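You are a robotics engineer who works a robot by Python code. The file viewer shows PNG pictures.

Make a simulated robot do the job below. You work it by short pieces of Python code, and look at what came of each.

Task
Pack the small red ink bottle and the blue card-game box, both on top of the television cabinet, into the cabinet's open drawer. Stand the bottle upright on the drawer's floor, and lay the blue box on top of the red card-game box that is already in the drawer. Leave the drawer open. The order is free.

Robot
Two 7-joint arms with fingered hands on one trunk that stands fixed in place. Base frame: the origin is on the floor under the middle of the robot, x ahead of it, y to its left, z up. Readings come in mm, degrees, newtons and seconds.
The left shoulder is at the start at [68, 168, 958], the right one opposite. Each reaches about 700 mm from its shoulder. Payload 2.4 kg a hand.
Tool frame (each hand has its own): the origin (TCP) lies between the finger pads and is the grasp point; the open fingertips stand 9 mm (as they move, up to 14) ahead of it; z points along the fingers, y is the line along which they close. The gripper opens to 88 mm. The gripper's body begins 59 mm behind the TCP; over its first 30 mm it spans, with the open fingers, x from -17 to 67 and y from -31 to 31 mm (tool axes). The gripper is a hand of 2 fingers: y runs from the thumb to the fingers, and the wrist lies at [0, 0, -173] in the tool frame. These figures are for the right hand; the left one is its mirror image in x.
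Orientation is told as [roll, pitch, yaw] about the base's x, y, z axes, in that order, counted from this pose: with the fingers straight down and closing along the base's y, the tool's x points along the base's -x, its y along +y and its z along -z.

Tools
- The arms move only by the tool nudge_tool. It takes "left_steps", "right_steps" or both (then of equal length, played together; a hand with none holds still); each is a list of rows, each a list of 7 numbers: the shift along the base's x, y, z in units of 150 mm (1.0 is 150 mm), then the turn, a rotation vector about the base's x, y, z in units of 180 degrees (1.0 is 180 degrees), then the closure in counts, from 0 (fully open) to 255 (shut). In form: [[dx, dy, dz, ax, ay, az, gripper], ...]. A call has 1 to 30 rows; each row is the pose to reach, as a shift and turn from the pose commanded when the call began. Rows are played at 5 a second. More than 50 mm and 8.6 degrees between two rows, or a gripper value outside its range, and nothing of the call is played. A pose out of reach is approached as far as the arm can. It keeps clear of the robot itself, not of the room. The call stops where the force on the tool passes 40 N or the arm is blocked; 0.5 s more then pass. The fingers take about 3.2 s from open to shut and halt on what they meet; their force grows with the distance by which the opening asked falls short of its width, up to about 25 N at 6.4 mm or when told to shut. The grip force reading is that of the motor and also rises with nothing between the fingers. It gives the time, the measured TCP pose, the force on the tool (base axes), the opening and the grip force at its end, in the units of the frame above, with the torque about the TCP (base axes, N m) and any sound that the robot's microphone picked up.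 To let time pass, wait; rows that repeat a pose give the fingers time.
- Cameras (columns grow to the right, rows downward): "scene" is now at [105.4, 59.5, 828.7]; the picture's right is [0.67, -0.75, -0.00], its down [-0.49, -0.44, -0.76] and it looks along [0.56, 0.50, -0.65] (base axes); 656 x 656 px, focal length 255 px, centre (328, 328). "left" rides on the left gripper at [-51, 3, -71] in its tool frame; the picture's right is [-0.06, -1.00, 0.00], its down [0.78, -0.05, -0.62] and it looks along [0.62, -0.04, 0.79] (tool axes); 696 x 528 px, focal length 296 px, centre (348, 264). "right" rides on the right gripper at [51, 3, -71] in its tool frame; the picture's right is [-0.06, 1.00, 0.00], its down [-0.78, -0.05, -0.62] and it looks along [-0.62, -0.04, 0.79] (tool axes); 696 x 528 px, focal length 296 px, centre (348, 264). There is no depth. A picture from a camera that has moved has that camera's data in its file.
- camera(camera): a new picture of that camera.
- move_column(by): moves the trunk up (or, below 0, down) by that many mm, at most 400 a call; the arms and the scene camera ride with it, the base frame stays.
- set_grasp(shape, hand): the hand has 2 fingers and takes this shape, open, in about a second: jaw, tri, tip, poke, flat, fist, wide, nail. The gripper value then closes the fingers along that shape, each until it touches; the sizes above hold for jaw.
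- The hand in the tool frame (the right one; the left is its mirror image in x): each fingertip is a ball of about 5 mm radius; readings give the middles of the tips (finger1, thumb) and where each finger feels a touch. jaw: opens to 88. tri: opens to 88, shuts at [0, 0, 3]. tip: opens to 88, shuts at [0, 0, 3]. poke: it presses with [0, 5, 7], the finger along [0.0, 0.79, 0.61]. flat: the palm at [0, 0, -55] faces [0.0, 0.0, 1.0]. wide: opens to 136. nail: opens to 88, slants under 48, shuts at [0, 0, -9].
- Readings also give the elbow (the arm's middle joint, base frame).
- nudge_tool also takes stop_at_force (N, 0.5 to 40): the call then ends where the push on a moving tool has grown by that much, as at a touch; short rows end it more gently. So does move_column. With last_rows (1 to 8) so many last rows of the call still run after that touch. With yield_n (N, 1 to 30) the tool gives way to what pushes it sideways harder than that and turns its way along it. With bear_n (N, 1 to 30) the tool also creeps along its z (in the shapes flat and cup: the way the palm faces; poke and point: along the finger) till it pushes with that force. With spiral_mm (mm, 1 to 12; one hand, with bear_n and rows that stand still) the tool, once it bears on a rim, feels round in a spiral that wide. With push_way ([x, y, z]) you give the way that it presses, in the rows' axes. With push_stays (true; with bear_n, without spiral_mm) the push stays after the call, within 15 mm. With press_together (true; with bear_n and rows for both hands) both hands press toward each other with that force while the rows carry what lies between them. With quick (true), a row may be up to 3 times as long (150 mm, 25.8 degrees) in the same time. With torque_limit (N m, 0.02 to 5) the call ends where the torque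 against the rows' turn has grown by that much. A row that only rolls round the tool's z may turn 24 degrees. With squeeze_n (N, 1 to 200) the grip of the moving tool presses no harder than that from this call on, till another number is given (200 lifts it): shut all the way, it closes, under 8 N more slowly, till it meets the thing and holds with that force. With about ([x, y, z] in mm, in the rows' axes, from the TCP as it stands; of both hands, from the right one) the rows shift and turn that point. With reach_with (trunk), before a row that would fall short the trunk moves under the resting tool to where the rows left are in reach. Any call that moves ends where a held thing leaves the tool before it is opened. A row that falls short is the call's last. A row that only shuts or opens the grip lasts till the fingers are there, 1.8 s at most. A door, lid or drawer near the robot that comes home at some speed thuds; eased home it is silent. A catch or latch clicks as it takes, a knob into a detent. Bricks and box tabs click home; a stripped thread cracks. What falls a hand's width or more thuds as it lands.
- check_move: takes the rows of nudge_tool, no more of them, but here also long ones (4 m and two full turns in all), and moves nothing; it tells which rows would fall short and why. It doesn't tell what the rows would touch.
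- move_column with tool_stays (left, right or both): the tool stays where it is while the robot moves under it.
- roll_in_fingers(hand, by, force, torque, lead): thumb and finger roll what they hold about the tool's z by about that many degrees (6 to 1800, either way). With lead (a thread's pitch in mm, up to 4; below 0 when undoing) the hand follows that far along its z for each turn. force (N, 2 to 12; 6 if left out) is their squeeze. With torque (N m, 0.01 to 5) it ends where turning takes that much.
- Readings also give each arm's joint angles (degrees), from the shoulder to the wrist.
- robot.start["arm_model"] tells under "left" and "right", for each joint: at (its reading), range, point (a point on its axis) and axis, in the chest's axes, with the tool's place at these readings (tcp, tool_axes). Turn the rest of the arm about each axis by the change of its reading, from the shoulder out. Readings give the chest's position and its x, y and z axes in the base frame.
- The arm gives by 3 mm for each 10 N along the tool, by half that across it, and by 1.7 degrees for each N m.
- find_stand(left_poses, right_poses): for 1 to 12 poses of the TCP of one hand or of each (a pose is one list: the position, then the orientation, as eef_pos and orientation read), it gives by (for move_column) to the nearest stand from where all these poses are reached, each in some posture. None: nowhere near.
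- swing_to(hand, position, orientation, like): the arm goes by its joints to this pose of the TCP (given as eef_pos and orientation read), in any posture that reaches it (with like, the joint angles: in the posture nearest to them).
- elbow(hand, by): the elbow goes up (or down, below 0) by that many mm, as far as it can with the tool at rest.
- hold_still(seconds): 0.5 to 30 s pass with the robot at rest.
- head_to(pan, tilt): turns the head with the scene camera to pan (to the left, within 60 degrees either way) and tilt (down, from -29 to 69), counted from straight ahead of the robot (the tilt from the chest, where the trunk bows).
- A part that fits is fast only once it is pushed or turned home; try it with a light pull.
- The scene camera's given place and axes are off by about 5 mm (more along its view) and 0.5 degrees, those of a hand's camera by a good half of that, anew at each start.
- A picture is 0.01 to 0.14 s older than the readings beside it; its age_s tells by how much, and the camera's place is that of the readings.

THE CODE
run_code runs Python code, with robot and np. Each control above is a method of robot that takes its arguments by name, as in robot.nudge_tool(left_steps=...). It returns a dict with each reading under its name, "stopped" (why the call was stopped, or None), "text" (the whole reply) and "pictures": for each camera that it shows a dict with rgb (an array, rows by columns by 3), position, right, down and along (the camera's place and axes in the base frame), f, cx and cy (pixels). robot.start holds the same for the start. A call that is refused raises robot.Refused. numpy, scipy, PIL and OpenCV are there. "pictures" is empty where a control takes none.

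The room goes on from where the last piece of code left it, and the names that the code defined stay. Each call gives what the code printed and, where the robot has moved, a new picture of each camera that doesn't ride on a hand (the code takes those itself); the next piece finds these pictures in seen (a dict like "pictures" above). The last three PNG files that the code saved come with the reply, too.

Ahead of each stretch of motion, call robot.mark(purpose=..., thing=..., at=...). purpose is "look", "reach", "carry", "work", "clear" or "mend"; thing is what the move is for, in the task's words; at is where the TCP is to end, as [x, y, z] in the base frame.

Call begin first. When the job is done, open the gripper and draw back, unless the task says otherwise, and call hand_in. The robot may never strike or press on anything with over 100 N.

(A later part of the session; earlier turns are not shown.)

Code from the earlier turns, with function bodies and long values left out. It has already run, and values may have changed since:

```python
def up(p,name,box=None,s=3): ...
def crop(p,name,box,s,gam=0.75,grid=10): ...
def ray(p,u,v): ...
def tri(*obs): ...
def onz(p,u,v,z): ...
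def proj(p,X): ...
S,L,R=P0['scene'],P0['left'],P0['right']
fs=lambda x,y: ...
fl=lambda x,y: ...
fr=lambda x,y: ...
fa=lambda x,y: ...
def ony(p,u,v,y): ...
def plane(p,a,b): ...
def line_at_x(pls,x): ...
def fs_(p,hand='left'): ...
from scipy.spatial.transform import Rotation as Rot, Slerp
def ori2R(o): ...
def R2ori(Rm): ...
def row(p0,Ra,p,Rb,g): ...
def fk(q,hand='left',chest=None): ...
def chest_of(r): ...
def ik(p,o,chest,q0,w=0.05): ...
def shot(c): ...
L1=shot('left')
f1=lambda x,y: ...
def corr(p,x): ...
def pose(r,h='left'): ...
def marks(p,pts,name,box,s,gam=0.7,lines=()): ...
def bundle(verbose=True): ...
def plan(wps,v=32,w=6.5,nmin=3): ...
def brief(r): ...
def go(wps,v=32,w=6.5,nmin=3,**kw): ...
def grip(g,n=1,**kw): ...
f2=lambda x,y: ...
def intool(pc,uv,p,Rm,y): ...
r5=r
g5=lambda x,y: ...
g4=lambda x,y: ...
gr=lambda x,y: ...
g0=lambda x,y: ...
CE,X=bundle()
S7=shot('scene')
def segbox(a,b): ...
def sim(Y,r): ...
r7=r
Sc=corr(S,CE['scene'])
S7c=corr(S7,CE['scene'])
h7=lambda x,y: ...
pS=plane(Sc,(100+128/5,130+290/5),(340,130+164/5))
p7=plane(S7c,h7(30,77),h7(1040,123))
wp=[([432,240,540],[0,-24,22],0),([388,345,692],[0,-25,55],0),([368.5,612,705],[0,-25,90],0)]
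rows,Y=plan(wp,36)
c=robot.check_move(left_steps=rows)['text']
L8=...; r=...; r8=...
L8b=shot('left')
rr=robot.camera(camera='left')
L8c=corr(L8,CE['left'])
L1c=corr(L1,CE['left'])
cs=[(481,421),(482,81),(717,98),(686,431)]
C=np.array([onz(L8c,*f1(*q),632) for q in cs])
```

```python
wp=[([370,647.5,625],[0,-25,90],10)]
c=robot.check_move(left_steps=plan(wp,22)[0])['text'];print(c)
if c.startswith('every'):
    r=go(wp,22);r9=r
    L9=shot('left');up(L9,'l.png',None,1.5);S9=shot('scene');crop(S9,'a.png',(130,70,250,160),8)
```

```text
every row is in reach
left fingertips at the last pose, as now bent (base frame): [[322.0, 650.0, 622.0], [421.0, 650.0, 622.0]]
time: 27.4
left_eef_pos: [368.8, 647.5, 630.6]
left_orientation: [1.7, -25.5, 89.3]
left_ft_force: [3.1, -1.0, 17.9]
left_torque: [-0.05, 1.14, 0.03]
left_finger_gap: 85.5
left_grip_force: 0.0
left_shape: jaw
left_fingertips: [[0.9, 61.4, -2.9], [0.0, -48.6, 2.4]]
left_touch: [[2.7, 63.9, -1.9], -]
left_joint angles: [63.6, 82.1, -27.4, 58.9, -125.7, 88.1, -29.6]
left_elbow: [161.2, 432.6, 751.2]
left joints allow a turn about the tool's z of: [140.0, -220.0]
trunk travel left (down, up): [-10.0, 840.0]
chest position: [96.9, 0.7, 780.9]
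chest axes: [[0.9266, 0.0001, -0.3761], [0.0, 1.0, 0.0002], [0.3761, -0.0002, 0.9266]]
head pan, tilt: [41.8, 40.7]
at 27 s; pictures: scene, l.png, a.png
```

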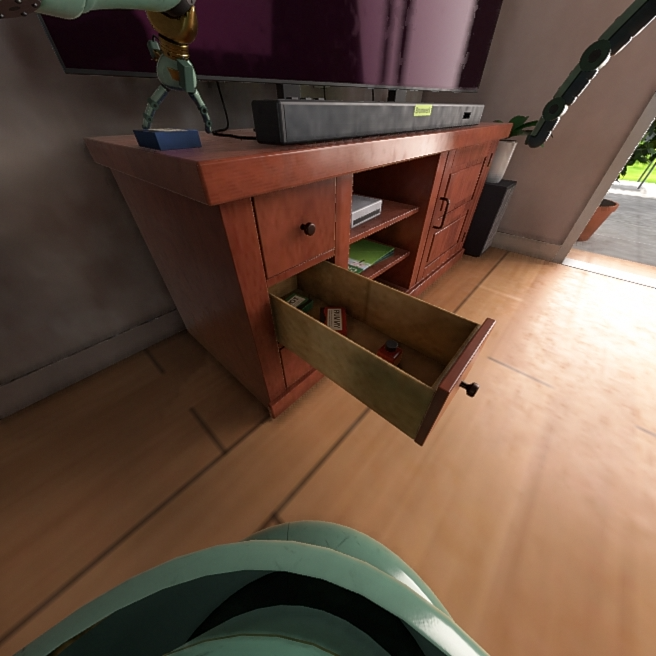

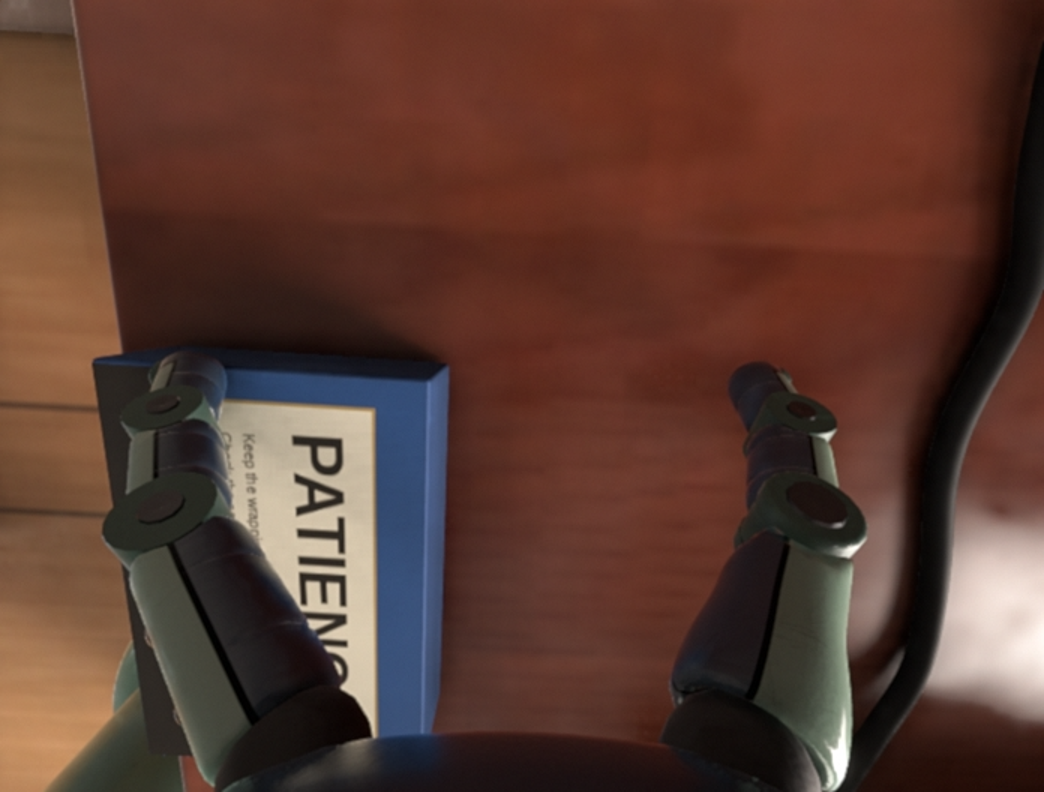

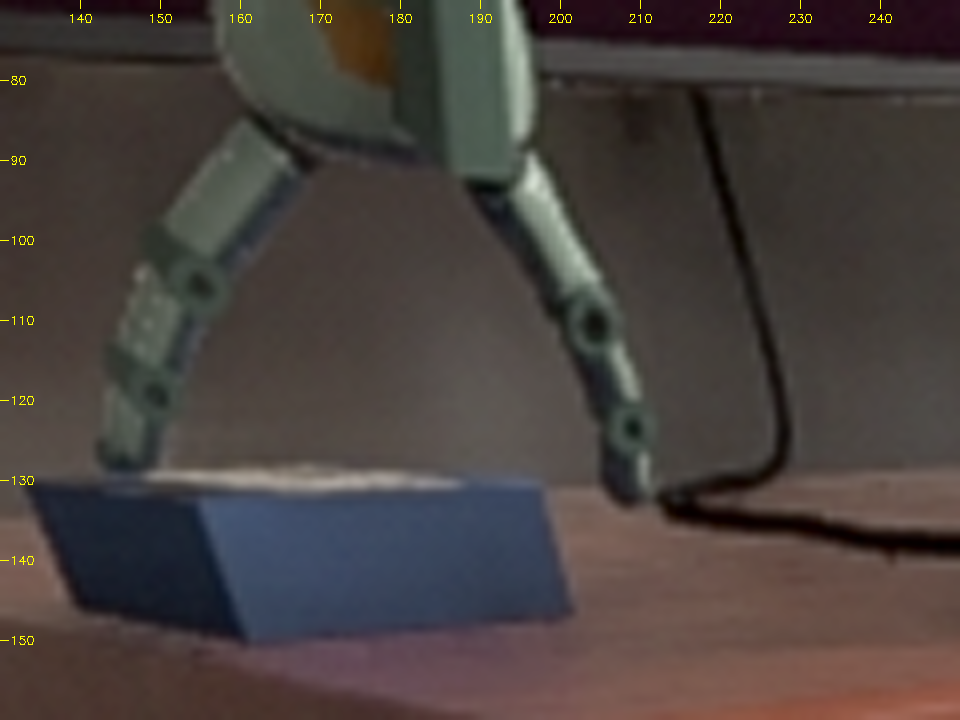

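```python
L9c=corr(L9,CE['left']);S9c=corr(S9,CE['scene'])
for q in [(93,364),(432,379),(152,752),(421,733)]: print(q,onz(L9c,*f2(*q),632))
print('bottom',onz(L9c,*f2(450,364),611),onz(L9c,*f2(438,700),611))
h9=lambda x,y:(130+x/8,70+y/8)
print(tri((L9c,*f2(93,364)),(S9c,*h9(22,482))),tri((L9c,*f2(152,752)),(S9c,*h9(197,496))))
print('edge',onz(L9c,*f2(120,345),610),onz(L9c,*f2(75,30),610))
p9,R9=pose(r9);print([ (p9+R9@np.array(t)).round(1) for t in r9['left_fingertips']])
```

```text
(93, 364) [287.6 646.2 632. ]
(432, 379) [352.2 646.9 632. ]
(152, 752) [286.9 553.5 632. ]
(421, 733) [350.5 562.8 632. ]
bottom [352.3 646.6 611. ] [350.6 549.5 611. ]
(array([285.6, 646.2, 631.4]), [1.0, 1.0]) (array([286.1, 553.9, 632.5]), [1.0, 1.0])
edge [273.4 646.7 610. ] [273.5 711.8 610. ]
[array([307.5, 645.4, 634.5]), array([417.3, 648.6, 627.1])]
at 27 s; pictures: none, as the robot has not moved
```

```python
robot.mark(purpose='mend',thing='blue card-game box',at=[320,582,662])
wp=[([368,641,654],[0,-25,90],0),([320,582,662],[0,-25,90],0)]
rows,Y=plan(wp,20);print(Y[:,:3].round());c=robot.check_move(left_steps=rows)['text'];print(c)
if c.startswith('every'):
    r=go(wp,20);r10=r
    L10=shot('left');up(L10,'l.png',None,1.7)
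```

```text
[[370. 647. 632.]
 [369. 644. 646.]
 [367. 639. 655.]
 [361. 630. 658.]
 [351. 617. 660.]
 [337. 601. 662.]
 [326. 589. 662.]
 [320. 582. 662.]]
every row is in reach
left fingertips at the last pose, as now bent (base frame): [[261.0, 582.0, 664.0], [369.0, 584.0, 659.0]]
time: 29.5
left_eef_pos: [322.1, 582.8, 661.4]
left_orientation: [-0.1, -25.2, 90.1]
left_ft_force: [0.2, -0.5, 0.3]
left_torque: [0.02, -0.01, 0.0]
left_finger_gap: 87.4
left_grip_force: 0.0
left_shape: jaw
left_fingertips: [[0.4, 49.0, 2.9], [0.0, -50.5, 3.2]]
left_joint angles: [62.5, 109.5, -47.7, 92.3, -100.6, 79.3, -8.2]
left_elbow: [80.1, 431.1, 837.7]
left joints allow a turn about the tool's z of: [160.0, -180.0]
trunk travel left (down, up): [-10.0, 840.0]
chest position: [96.7, 1.1, 780.0]
chest axes: [[0.9263, -0.0007, -0.3768], [0.0, 1.0, -0.002], [0.3768, 0.0019, 0.9263]]
head pan, tilt: [41.8, 40.7]
at 30 s; pictures: scene, l.png
```

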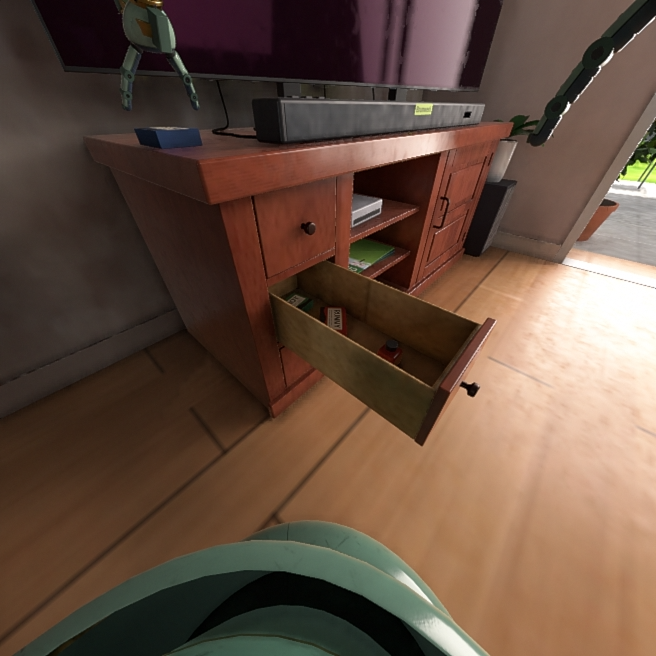

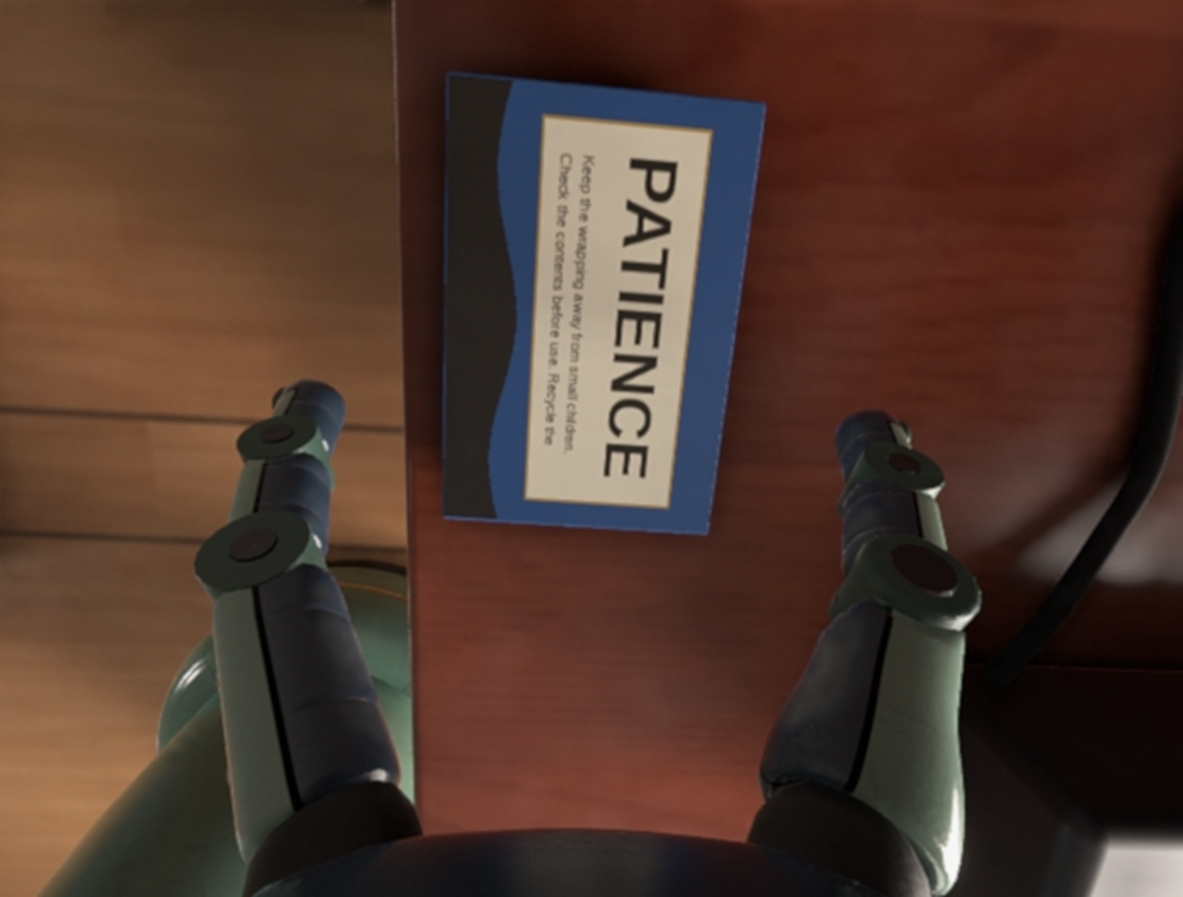

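```python
L10c=corr(L10,CE['left'])
cs=[(443,519),(446,72),(767,102),(708,535)]
C=np.array([onz(L10c,*f1(*q),632.5) for q in cs]);ctr=C.mean(0);print(C,ctr)
d=(C[1]-C[0])+(C[2]-C[3]);yawb=np.degrees(np.arctan2(d[1],d[0]));print(yawb)
tgt=[ctr[0]-1,ctr[1]-1.8,625.5]
robot.mark(purpose='reach',thing='blue card-game box',at=[float(x) for x in tgt])
wp=[(tgt,[0,-25,yawb],10)]
c=robot.check_move(left_steps=plan(wp,12)[0])['text'];print(c)
if c.startswith('every') and abs(ctr[0]-320)<8 and abs(ctr[1]-600)<8:
    r=go(wp,12,stop_at_force=5);r11=r
    L11=shot('left');up(L11,'l.png',None,1.5);S11=shot('scene');crop(S11,'a.png',(110,70,230,160),8)
```

```text
[[287.9 554.6 632.5]
 [289.5 648.  632.5]
 [353.6 647.  632.5]
 [351.8 553.5 632.5]] [320.7   600.775 632.5  ]
88.95781612923454
every row is in reach
left fingertips at the last pose, as now bent (base frame): [[272.0, 603.0, 622.0], [371.0, 600.0, 623.0]]
time: 31.8
left_eef_pos: [320.7, 599.7, 624.6]
left_orientation: [0.0, -25.0, 89.1]
left_ft_force: [-0.1, -0.4, 0.5]
left_torque: [0.02, -0.01, 0.0]
left_finger_gap: 84.5
left_grip_force: 0.0
left_shape: jaw
left_fingertips: [[-0.2, 47.8, 3.7], [-0.7, -47.8, 2.7]]
left_joint angles: [60.8, 107.1, -53.0, 88.1, -101.3, 71.9, -10.1]
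left_elbow: [88.4, 433.0, 830.1]
left joints allow a turn about the tool's z of: [160.0, -180.0]
trunk travel left (down, up): [-10.0, 840.0]
chest position: [96.7, 1.1, 780.0]
chest axes: [[0.9263, -0.0008, -0.3768], [0.0, 1.0, -0.0021], [0.3768, 0.0019, 0.9263]]
head pan, tilt: [41.8, 40.7]
at 32 s; pictures: scene, l.png, a.png
```

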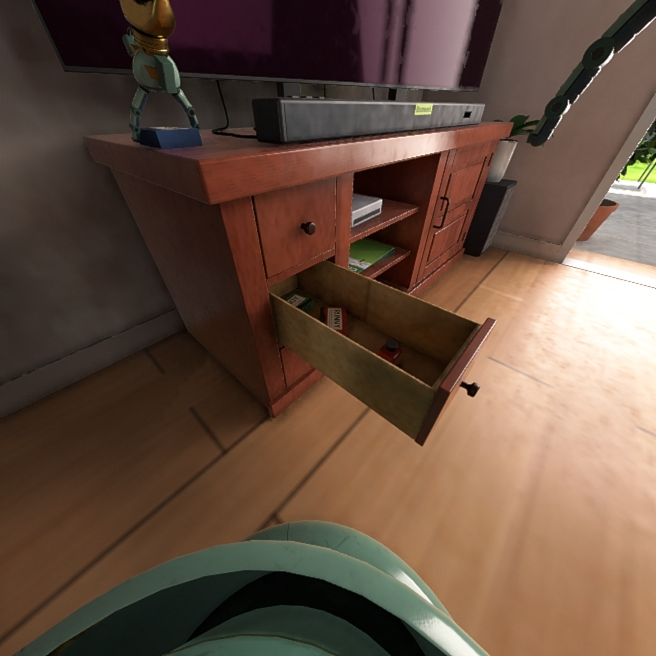

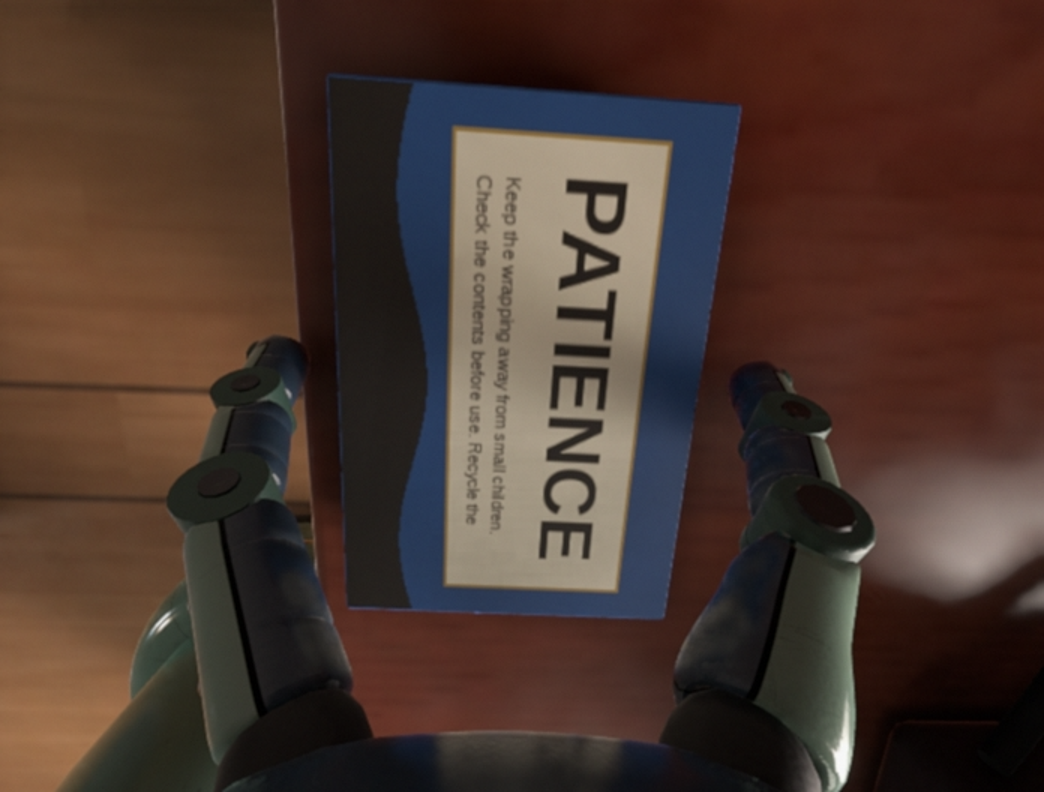

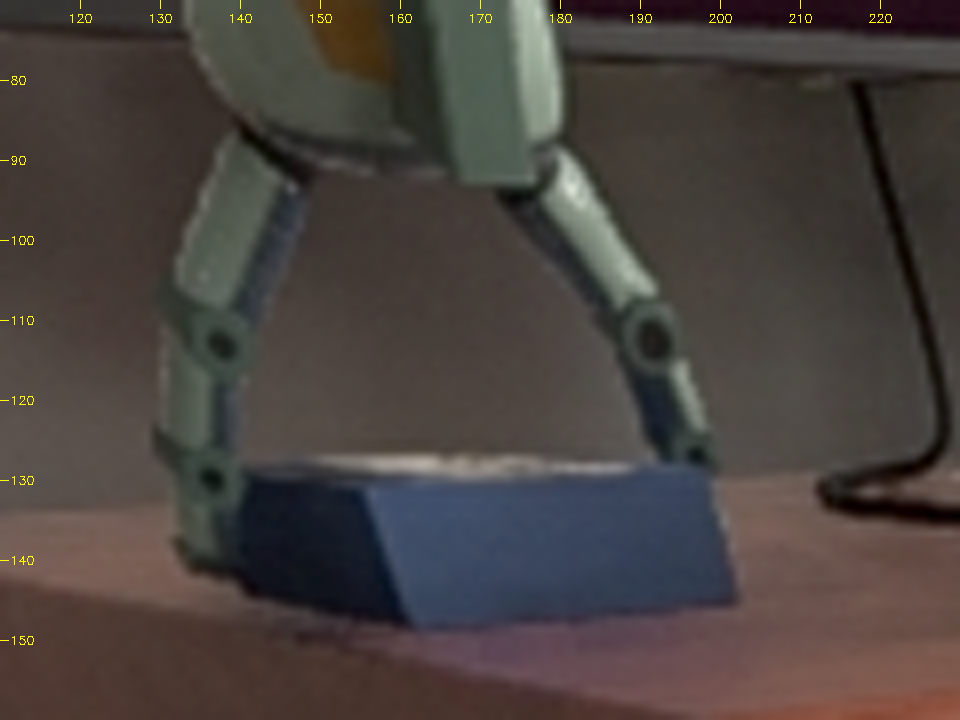

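```python
r=grip(255,1,squeeze_n=14);r12=r
L12=shot('left');up(L12,'l.png',None,1.5)
wp=[([322,590,668],[0,-25,yawb],255),([345,440,690],[0,-25,72],255),([395,305,675],[0,-25,54],255),([432,280,570],[0,-25,44],255),([452,312,410],[0,-25,41.4],255)]
rows,Y=plan(wp,32);print(len(rows));print(robot.check_move(left_steps=rows)['text'])
sim(Y,r)
OBST={'top':([271,409,560],[2000,950,612]),'bar':([423,438,610],[1400,505,668]),'body':([285,432,392],[2000,950,565]),'knob':([436,400,470],[463,433,497]),
 'far':([535,90,240],[542,600,376]),'near':([357,90,240],[365,600,376]),'bottle':([440,188,249],[484,232,305]),'green':([400,460,249],[505,540,268])}
def bodypts(y,withbox=True):
    p=y[:3];Rm=ori2R(y[3:6]);Rz=Rot.from_euler('z',y[5],degrees=True).as_matrix()
    box=[p+Rz@np.array([a+1,b,c]) for a in np.linspace(-47,47,7) for b in np.linspace(-32.5,32.5,5) for c in(-14,8)] if withbox else []
    hand=[p+Rm@np.array(t) for t in [(0,50,5),(0,-50,5),(0,50,-30),(0,-50,-30),(40,22,-104),(40,-22,-104),(40,22,-65),(40,-22,-65),(-67,14,-65),(-67,-14,-65),(-67,14,-90),(-67,-14,-90),(-58,0,-108),(0,33,-75),(0,-33,-75)]+[(40*np.cos(a),40*np.sin(a),z) for a in np.arange(0,6.28,.5) for z in(-145,-173,-200)]]
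    return np.array(box+hand)
def clear(Y,withbox=True):
    for y in Y:
        P_=bodypts(y,withbox);d={k:int(np.linalg.norm(P_-np.clip(P_,*v),axis=1).min()) for k,v in OBST.items()}
        print(y[:6].round(),{k:v for k,v in d.items() if v<60})
clear(Y)
```

```text
time: 33.6
left_eef_pos: [320.8, 599.7, 624.9]
left_orientation: [-0.1, -25.0, 89.1]
left_ft_force: [0.4, -0.3, -0.1]
left_mean force: [-0.07, -0.12, 0.17]
left_torque: [-0.01, -0.01, 0.02]
left_finger_gap: 59.3
left_grip_force: 14.1
left_shape: jaw
left_fingertips: [[0.3, 36.0, 3.5], [-0.2, -35.1, 3.0]]
left_touch: [[-0.2, 32.3, 4.4], [0.2, -32.7, 2.2]]
left_joint angles: [60.8, 107.2, -53.0, 88.1, -101.3, 71.9, -10.0]
left_elbow: [88.4, 433.0, 830.1]
left joints allow a turn about the tool's z of: [160.0, -180.0]
trunk travel left (down, up): [-10.0, 840.0]
chest position: [96.7, 1.1, 780.0]
chest axes: [[0.9263, -0.0008, -0.3769], [0.0, 1.0, -0.0021], [0.3769, 0.0019, 0.9263]]
head pan, tilt: [41.8, 40.7]
22
every row is in reach
left fingertips at the last pose, as now bent (base frame): [[431.0, 340.0, 406.0], [477.0, 287.0, 407.0]]
[320. 598. 638.   0. -25.  89.] [  61.  107.  -51.   88. -101.   74.  -11.] 0.0 elbow [ 88. 432. 830.] clear 274 184
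[321. 594. 661.   0. -25.  89.] [  61.  108.  -47.   88. -101.   78.  -12.] 0.0 elbow [ 86. 431. 835.] clear 277 206
[324. 581. 673.   0. -25.  89.] [  62.  109.  -45.   91. -100.   81.  -11.] 0.0 elbow [ 83. 429. 839.] clear 281 219
[327. 557. 680.   0. -25.  86.] [  62.  111.  -44.   97. -100.   82.   -8.] 0.0 elbow [ 77. 427. 845.] clear 286 226
[331. 523. 685.   0. -25.  82.] [ 63. 112. -43. 106. -99.  84.  -5.] 0.0 elbow [ 72. 425. 850.] clear 291 231
[337. 486. 688.   0. -25.  78.] [ 64. 112. -40. 114. -99.  85.  -2.] 0.0 elbow [ 70. 424. 851.] clear 292 234
[343. 451. 690.   0. -25.  73.] [ 64. 111. -37. 120. -98.  88.   1.] 0.0 elbow [ 75. 426. 848.] clear 289 237
[350. 419. 690.   0. -25.  70.] [ 63. 107. -33. 125. -99.  92.   4.] 0.0 elbow [ 86. 430. 839.] clear 279 237
[360. 385. 688.   0. -25.  66.] [  62.  100.  -27.  129. -101.   99.    7.] 0.0 elbow [110. 436. 815.] clear 255 227
[372. 351. 685.   0. -25.  61.] [  66.   87.  -26.  132. -105.  110.    8.] 0.1 elbow [147. 437. 773.] clear 204 195
[384. 323. 681.   0. -25.  58.] [  76.   79.  -35.  133. -107.  115.   10.] 0.1 elbow [178. 430. 754.] clear 170 169
[395. 305. 675.   0. -25.  54.] [  82.   76.  -42.  133. -108.  115.   10.] 0.1 elbow [196. 425. 749.] clear 157 157
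[406. 295. 659.   0. -25.  51.] [  81.   73.  -44.  132. -112.  113.    8.] 0.0 elbow [204. 421. 740.] clear 145 145
[417. 287. 628.   0. -25.  48.] [  77.   72.  -48.  132. -118.  108.    6.] 0.0 elbow [208. 418. 729.] clear 134 132
[427. 281. 593.   0. -25.  45.] [  73.   70.  -51.  130. -124.  102.    5.] 0.0 elbow [209. 415. 716.] clear 122 118
[434. 280. 561.   0. -25.  44.] [  69.   69.  -54.  127. -129.   97.    4.] 0.0 elbow [209. 412. 706.] clear 113 106
[439. 282. 532.   0. -25.  43.] [  66.   68.  -57.  124. -134.   92.    3.] 0.0 elbow [208. 409. 696.] clear 105 95
[444. 285. 502.   0. -25.  42.] [  63.   67.  -59.  120. -138.   87.    3.] 0.0 elbow [208. 406. 686.] clear 98 84
[448. 291. 472.   0. -25.  42.] [  60.   65.  -61.  115. -141.   82.    2.] 0.0 elbow [207. 403. 676.] clear 92 73
[451. 300. 441.   0. -25.  42.] [  58.   64.  -62.  110. -144.   76.    1.] 0.0 elbow [205. 399. 667.] clear 87 64
[452. 308. 420.   0. -25.  41.] [  56.   63.  -63.  106. -146.   72.    1.] 0.0 elbow [204. 397. 661.] clear 84 59
[452. 312. 410.   0. -25.  41.] [  56.   62.  -64.  104. -146.   70.    0.] 0.0 elbow [204. 395. 658.] clear 83 56
[320. 598. 638.   0. -25.  89.] {'top': 11, 'body': 58}
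[321. 594. 661.   0. -25.  89.] {'top': 34}
[324. 581. 673.   0. -25.  89.] {'top': 47}
[327. 557. 680.   0. -25.  86.] {'top': 53}
[331. 523. 685.   0. -25.  82.] {'top': 59, 'bar': 45}
[337. 486. 688.   0. -25.  78.] {'bar': 40}
[343. 451. 690.   0. -25.  73.] {'bar': 36}
[350. 419. 690.   0. -25.  70.] {'bar': 26}
[360. 385. 688.   0. -25.  66.] {'bar': 27}
[372. 351. 685.   0. -25.  61.] {'top': 58, 'bar': 53}
[384. 323. 681.   0. -25.  58.] {}
[395. 305. 675.   0. -25.  54.] {}
[406. 295. 659.   0. -25.  51.] {}
[417. 287. 628.   0. -25.  48.] {}
[427. 281. 593.   0. -25.  45.] {}
[434. 280. 561.   0. -25.  44.] {}
[439. 282. 532.   0. -25.  43.] {}
[444. 285. 502.   0. -25.  42.] {'knob': 58}
[448. 291. 472.   0. -25.  42.] {'knob': 52}
[451. 300. 441.   0. -25.  42.] {'knob': 48, 'far': 57, 'near': 59}
[452. 308. 420.   0. -25.  41.] {'knob': 55, 'far': 39, 'near': 43}
[452. 312. 410.   0. -25.  41.] {'knob': 55, 'far': 32, 'near': 36}
at 34 s; pictures: scene, l.png
```

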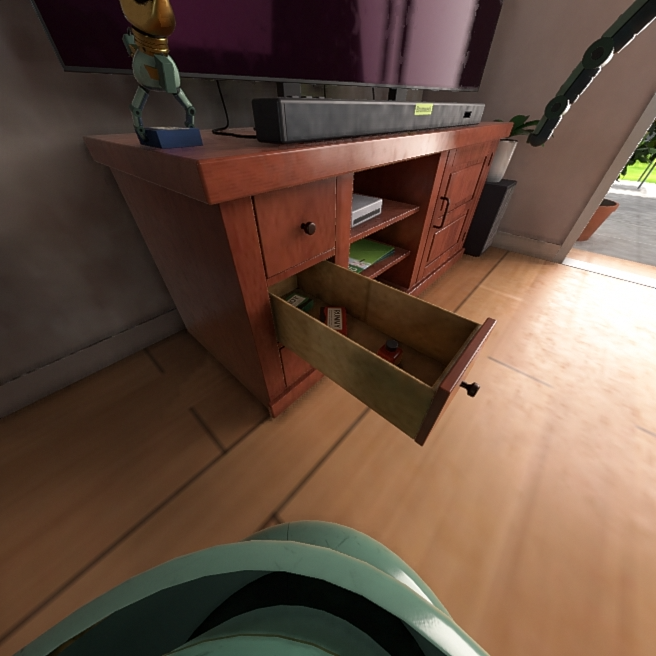

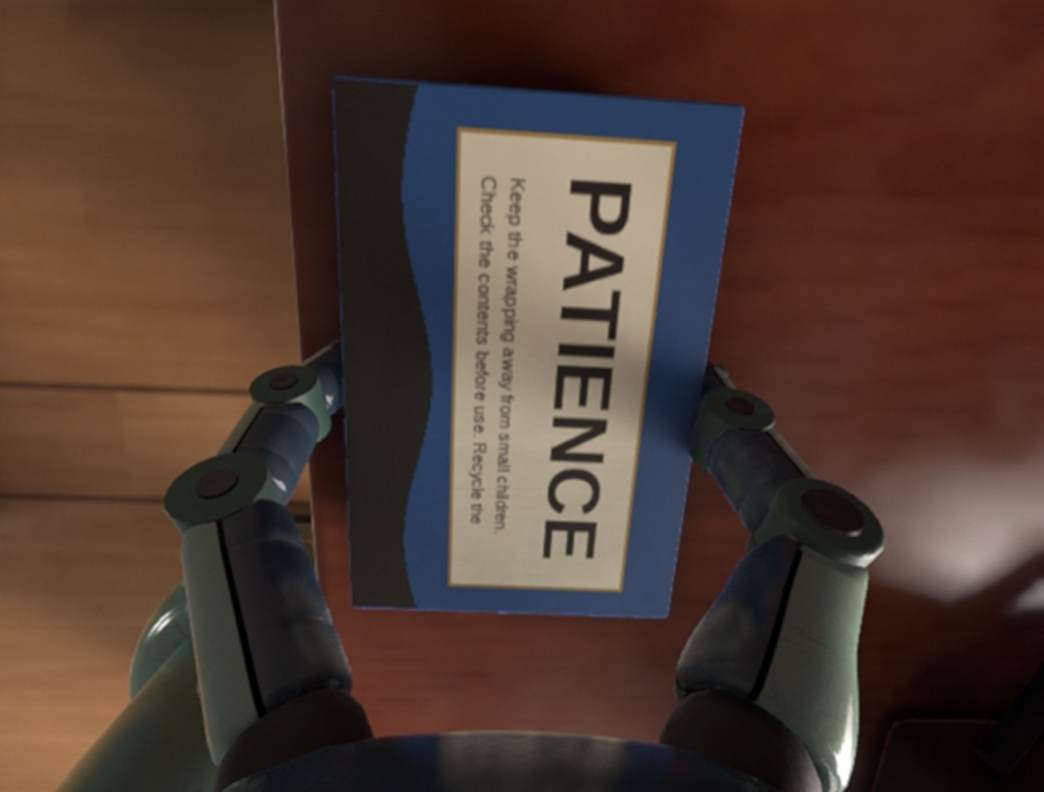

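```python
ch=chest_of(r12);o=fk(r12['left_joint angles'],'left',ch);sh=o[2][1];l1=np.linalg.norm(o[2][3]-sh);l2=np.linalg.norm(o[2][5]-o[2][3]);print(sh,l1,l2)
def swiv(p,ori,angs=(20,35,50,65,80,95)):
    w=np.array(p)+ori2R(ori)@[0,0,-173.];u=w-sh;D=np.linalg.norm(u);u/=D
    a=(l1**2-l2**2+D**2)/(2*D);h=np.sqrt(l1**2-a**2)
    dn=np.array([0,0,-1.]);dn-=u*(dn@u);dn/=np.linalg.norm(dn);ou=np.cross(u,dn)
    if ou[1]<0: ou=-ou
    return [(s,int(segbox(sh+a*u+h*(np.cos(np.radians(s))*dn+np.sin(np.radians(s))*ou),w))) for s in angs],(dn,ou)
for p in ([420,265,570],[440,255,480],[448,260,420],[450,280,380],[455,310,350],[462,350,320],[470,376,300],[471,377,282]):
    print(p,swiv(p,[0,-25,41.4])[0])
for rr in (r5,r7,r8,r12):
    _,(dn,ou)=swiv(rr['left_eef_pos'],rr['left_orientation']);e=np.array(rr['left_elbow'])-sh;print('swivel',np.degrees(np.arctan2(e@ou,e@dn)))
S7c=corr(S7,CE['scene']);o7=fk(r7['left_joint angles'],'left',chest_of(r7))[2]
for uv in [(238,173),(240,248),(200,168),(195,246),(300,186),(300,243)]:
    oo,d=ray(S7c,*uv);n=np.cross(d,o7[5]-o7[3]);n/=np.linalg.norm(n);print(uv,round((o7[3]-oo)@n,1))
```

```text
[112.32649761 167.28695778 773.54077007] 271.7047830161286 251.1198554131007
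[420, 265, 570] [(20, 158), (35, 116), (50, 84), (65, 79), (80, 110), (95, 152)]
[440, 255, 480] [(20, 178), (35, 142), (50, 107), (65, 77), (80, 71), (95, 100)]
[448, 260, 420] [(20, 183), (35, 151), (50, 118), (65, 87), (80, 64), (95, 73)]
[450, 280, 380] [(20, 178), (35, 151), (50, 122), (65, 94), (80, 69), (95, 59)]
[455, 310, 350] [(20, 157), (35, 144), (50, 118), (65, 93), (80, 72), (95, 55)]
[462, 350, 320] [(20, 136), (35, 131), (50, 109), (65, 87), (80, 69), (95, 55)]
[470, 376, 300] [(20, 131), (35, 123), (50, 104), (65, 85), (80, 68), (95, 58)]
[471, 377, 282] [(20, 140), (35, 128), (50, 110), (65, 92), (80, 77), (95, 67)]
swivel 65.21673405426328
swivel 63.579236563360375
swivel 65.8454424246759
swivel 108.81442571969441
(238, 173) 28.7
(240, 248) -39.9
(200, 168) 29.9
(195, 246) -39.4
(300, 186) 22.5
(300, 243) -32.7
at 34 s; pictures: none, as the robot has not moved
```

```python
robot.mark(purpose='carry',thing='blue card-game box',at=[471,376,282])
wp=[([321,590,668],[0,-25,yawb],255),([338,440,690],[0,-25,72],255),([392,295,668],[0,-25,54],255),([430,264,560],[0,-25,44],255),([450,275,410],[0,-25,41.4],255)]
rows,Y=plan(wp,32);c=robot.check_move(left_steps=rows)['text'];print(len(rows),c)
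if c.startswith('every'):
    r=go(wp,32);r13=r
    L13=shot('left');up(L13,'l.png',None,1.5)
    R13=shot('right');crop(R13,'r.png',(360,40,696,320),3,0.7,20)
```

```text
22 every row is in reach
left fingertips at the last pose, as now bent (base frame): [[429.0, 303.0, 406.0], [475.0, 250.0, 407.0]]
time: 38.4
left_eef_pos: [449.3, 276.2, 409.6]
left_orientation: [-0.1, -25.1, 41.4]
left_ft_force: [-0.3, 0.1, -1.1]
left_torque: [0.01, -0.01, 0.0]
left_finger_gap: 58.5
left_grip_force: 14.1
left_shape: jaw
left_fingertips: [[0.3, 36.0, 3.5], [-0.2, -35.1, 3.0]]
left_touch: [[-0.2, 31.7, 3.9], [0.0, -33.2, 1.5]]
left_joint angles: [60.5, 59.7, -70.8, 108.0, -148.4, 74.7, 7.6]
left_elbow: [217.4, 387.3, 657.1]
left joints allow a turn about the tool's z of: [210.0, -190.0]
trunk travel left (down, up): [-10.0, 840.0]
chest position: [97.2, 0.6, 780.1]
chest axes: [[0.9261, -0.0005, -0.3774], [0.0, 1.0, -0.0014], [0.3774, 0.0013, 0.9261]]
head pan, tilt: [41.8, 40.7]
at 38 s; pictures: scene, l.png, r.png
```

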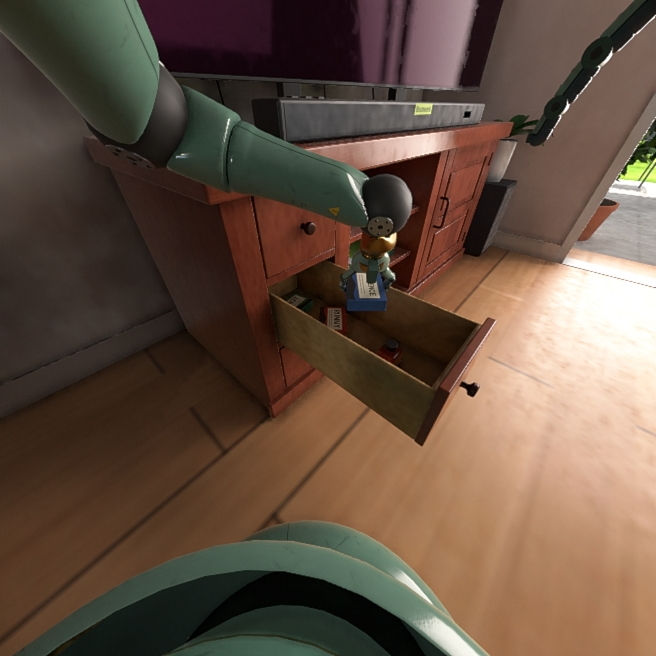

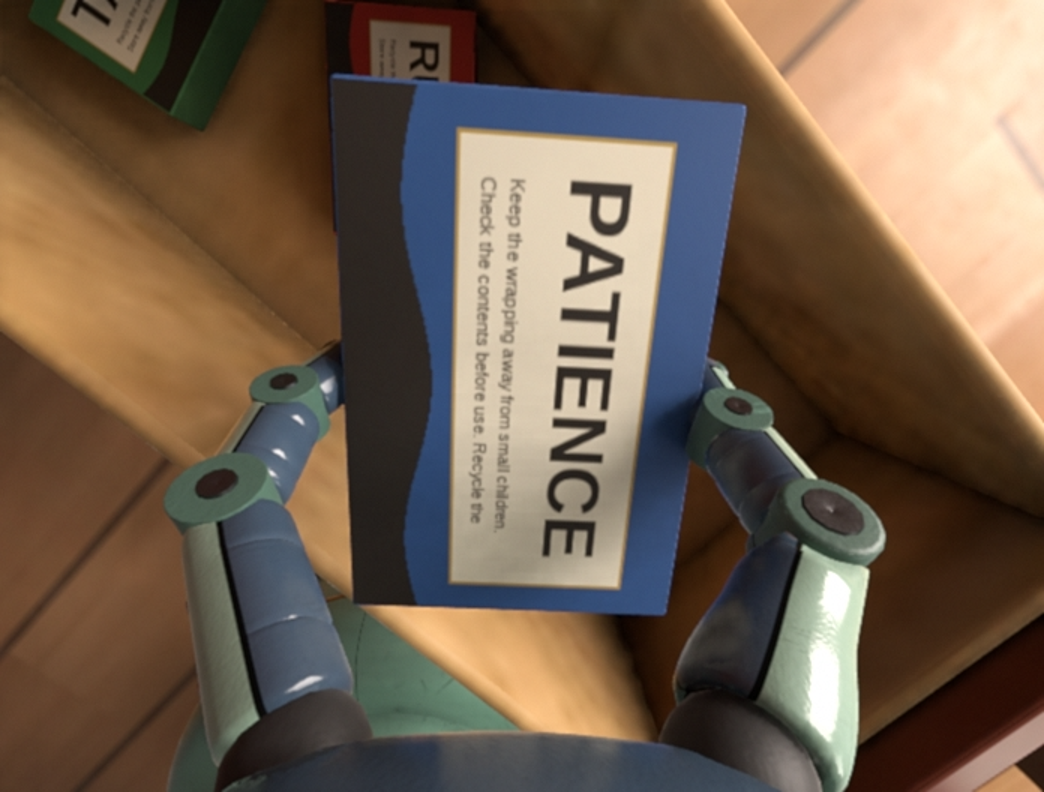

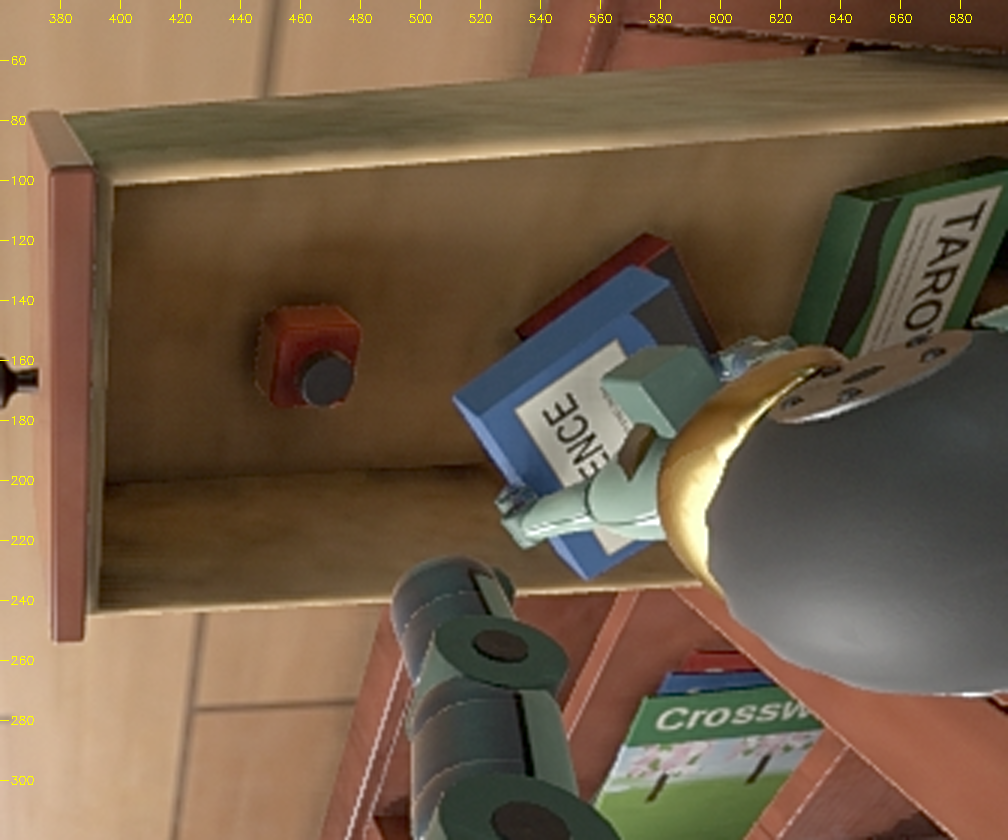

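```python
L13c=corr(L13,CE['left']);p13,R13_=pose(r13)
print('red',[onz(L13c,*f2(*q),268.5) for q in [(325,1),(476,11),(369,19),(451,25)]],[X[k].round(1) for k in('R1','R2','r1','r2')])
C=np.array([onz(L13c,*f2(*q),p13[2]+7.6) for q in [(353,603),(331,74),(747,104),(666,615)]]);print(C,C.mean(0)-p13)
d=(C[1]-C[0])+(C[2]-C[3]);print(np.degrees(np.arctan2(d[1],d[0])),np.linalg.norm(d)/2,np.linalg.norm(C[2]-C[1]),np.linalg.norm(C[3]-C[0]))
print('far wall floor',onz(L13c,*f2(720,297),249),onz(L13c,*f2(832,432),249))
wp=[([458,318,335],[0,-25,41.4],255),([470,375.5,293],[0,-25,41.4],255)]
rows,Y=plan(wp,20);print(robot.check_move(left_steps=plan(wp+[([470,375.5,277],[0,-25,41.4],255)],20)[0])['text']);sim(Y,r13);clear(Y)
```

```text
red [array([491.2, 430.8, 268.5]), array([534.4, 382.9, 268.5]), array([499.4, 413.4, 268.5]), array([522.9, 386.9, 268.5])] [array([488.8, 431.9, 267.4]), array([532.4, 384.1, 267.4]), array([497.3, 414.2, 267.5]), array([520.6, 387.8, 267.5])]
[[394.9 270.  417.2]
 [463.9 331.4 417.2]
 [506.5 283.2 417.2]
 [436.1 222.2 417.2]] [1.05 0.5  7.6 ]
41.28471089457123 92.75521548678542 64.32728814430156 63.105308809956746
far wall floor [538.1 206.2 249. ] [535.1  98.2 249. ]
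every row is in reach
left fingertips at the last pose, as now bent (base frame): [[449.0, 404.0, 273.0], [495.0, 351.0, 274.0]]
[450. 277. 403.   0. -25.  41.] [  60.   59.  -71.  105. -148.   73.    7.] 0.0 elbow [221. 384. 652.] clear 70 61
[451. 282. 390.   0. -25.  41.] [  59.   58.  -72.  102. -149.   71.    6.] 0.0 elbow [220. 382. 648.] clear 69 60
[453. 292. 372.   0. -25.  41.] [  58.   57.  -72.   98. -150.   67.    6.] 0.0 elbow [220. 379. 642.] clear 67 58
[455. 302. 355.   0. -25.  41.] [  57.   56.  -73.   93. -151.   63.    5.] 0.0 elbow [220. 376. 637.] clear 67 58
[457. 314. 340.   0. -25.  41.] [  57.   55.  -73.   88. -151.   59.    3.] 0.0 elbow [220. 373. 632.] clear 67 58
[460. 326. 327.   0. -25.  41.] [  56.   54.  -73.   83. -150.   55.    1.] 0.0 elbow [221. 369. 628.] clear 67 59
[463. 341. 314.   0. -25.  41.] [  56.   53.  -73.   77. -149.   50.   -1.] 0.0 elbow [223. 365. 624.] clear 67 59
[466. 358. 303.   0. -25.  41.] [  56.   51.  -74.   71. -147.   46.   -4.] 0.0 elbow [226. 361. 621.] clear 68 60
[469. 369. 296.   0. -25.  41.] [  56.   50.  -74.   66. -145.   43.   -7.] 0.0 elbow [228. 357. 618.] clear 68 60
[470. 376. 293.   0. -25.  41.] [  57.   50.  -74.   64. -144.   41.   -9.] 0.0 elbow [230. 355. 617.] clear 69 60
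[450. 277. 403.   0. -25.  41.] {'far': 30, 'near': 32}
[451. 282. 390.   0. -25.  41.] {'far': 26, 'near': 30}
[453. 292. 372.   0. -25.  41.] {'far': 24, 'near': 31, 'bottle': 53}
[455. 302. 355.   0. -25.  41.] {'far': 22, 'near': 33, 'bottle': 39}
[457. 314. 340.   0. -25.  41.] {'far': 20, 'near': 30, 'bottle': 34}
[460. 326. 327.   0. -25.  41.] {'knob': 58, 'far': 17, 'near': 32, 'bottle': 40}
[463. 341. 314.   0. -25.  41.] {'body': 58, 'knob': 57, 'far': 14, 'near': 27, 'bottle': 54}
[466. 358. 303.   0. -25.  41.] {'body': 42, 'knob': 51, 'far': 11, 'near': 26, 'green': 50}
[469. 369. 296.   0. -25.  41.] {'body': 31, 'knob': 44, 'far': 8, 'near': 28, 'green': 37}
[470. 376. 293.   0. -25.  41.] {'body': 26, 'knob': 39, 'far': 7, 'near': 30, 'green': 30}
at 38 s; pictures: scene
```

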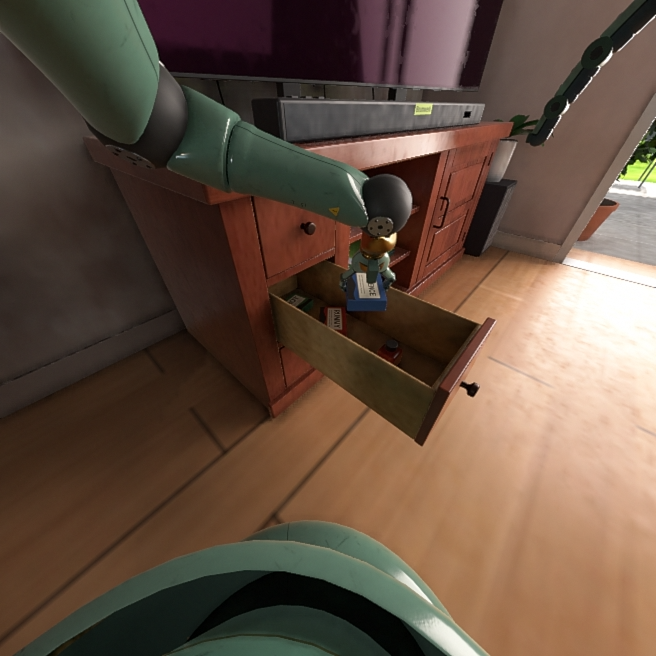

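```python
robot.mark(purpose='carry',thing='blue card-game box',at=[472.5,375.3,282])
wp=[([458,320,337],[0,-25,41.4],255),([472.5,375.3,295],[0,-25,41.4],255)]
r=go(wp,20)
L14=shot('left');up(L14,'l0.png',None,1.3)
R14=shot('right');crop(R14,'r.png',(420,80,696,280),3.5,0.7,20)
```

```text
time: 40.7
left_eef_pos: [473.8, 376.8, 294.3]
left_orientation: [-0.1, -25.1, 41.4]
left_ft_force: [-0.1, 0.0, -1.2]
left_torque: [-0.01, -0.02, -0.01]
left_finger_gap: 58.5
left_grip_force: 14.1
left_shape: jaw
left_fingertips: [[0.3, 36.0, 3.5], [-0.2, -35.1, 3.0]]
left_touch: [[-0.5, 32.1, 3.9], [0.6, -32.8, 1.8]]
left_joint angles: [55.9, 50.1, -72.7, 64.7, -144.8, 42.0, -8.8]
left_elbow: [228.4, 360.9, 619.5]
left joints allow a turn about the tool's z of: [200.0, -210.0]
trunk travel left (down, up): [-10.0, 840.0]
chest position: [97.2, 1.6, 779.2]
chest axes: [[0.926, -0.0006, -0.3775], [0.0, 1.0, -0.0015], [0.3775, 0.0014, 0.926]]
head pan, tilt: [41.8, 40.7]
at 41 s; pictures: scene, l0.png, r.png
```

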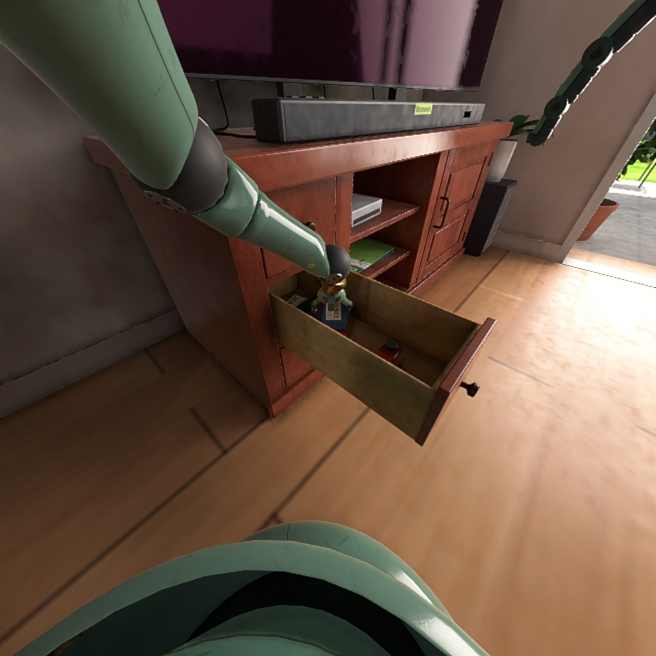

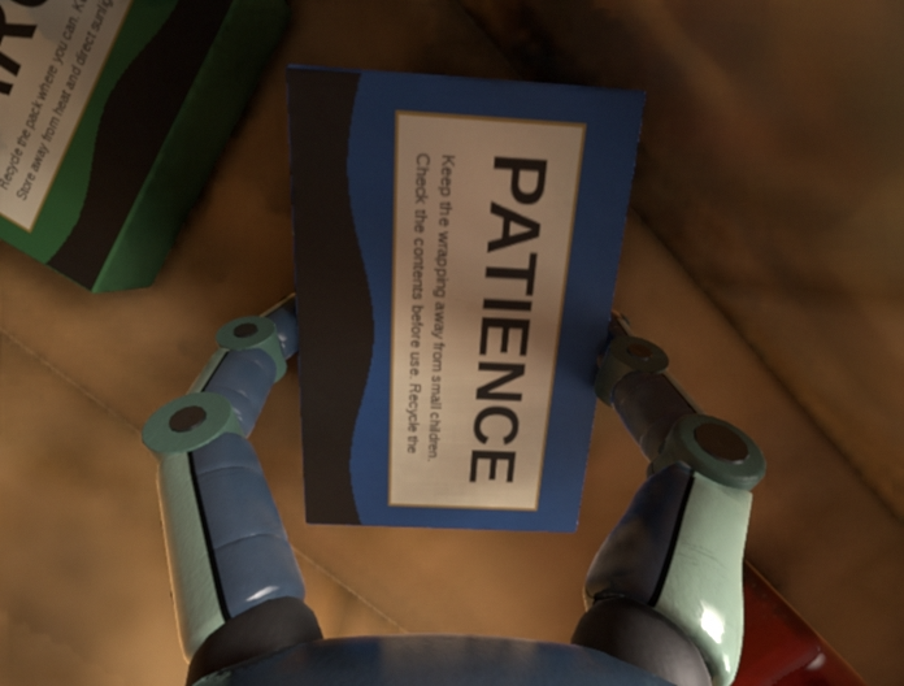

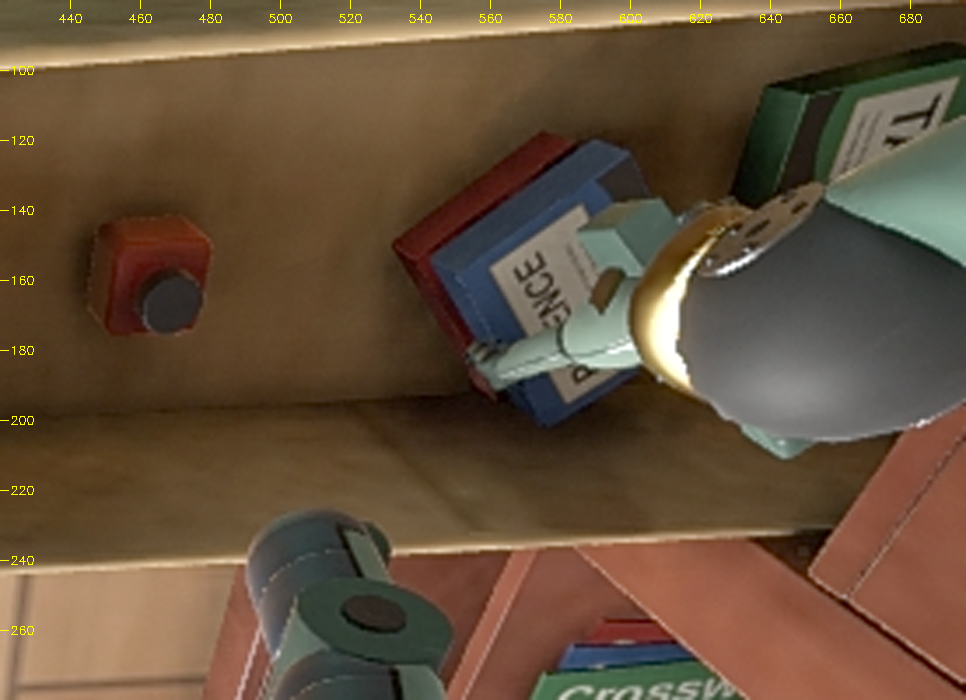

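```python
r=go([([472.5,375.3,277],[0,-25,41.4],255)],2.5,stop_at_force=3);r15=r
L15=shot('left');up(L15,'l0.png',None,1.3)
R15=shot('right');crop(R15,'r.png',(420,80,696,280),3.5,0.7,20)
```

```text
time: 42.6
left_eef_pos: [472.1, 377.2, 286.9]
left_orientation: [-0.2, -25.1, 41.4]
left_ft_force: [-0.8, -0.5, -0.4]
left_torque: [-0.01, 0.01, -0.01]
left_finger_gap: 58.1
left_grip_force: 14.0
left_shape: jaw
left_fingertips: [[0.3, 36.0, 3.5], [-0.2, -35.1, 3.0]]
left_touch: [[-0.5, 33.8, 4.5], [-0.1, -32.0, 3.1]]
left_joint angles: [55.6, 48.4, -72.8, 61.8, -144.9, 40.5, -9.2]
left_elbow: [230.8, 348.9, 614.0]
left joints allow a turn about the tool's z of: [200.0, -210.0]
trunk travel left (down, up): [-10.0, 840.0]
chest position: [97.1, 1.5, 779.2]
chest axes: [[0.9261, -0.0005, -0.3774], [0.0, 1.0, -0.0014], [0.3774, 0.0013, 0.9261]]
head pan, tilt: [41.8, 40.7]
stopped in row 7 (left hand): the force on the tool changed by as much as was asked; the commanded pose now lies on the row's line, as far along as the tool got
at 43 s; pictures: scene, l0.png, r.png
```

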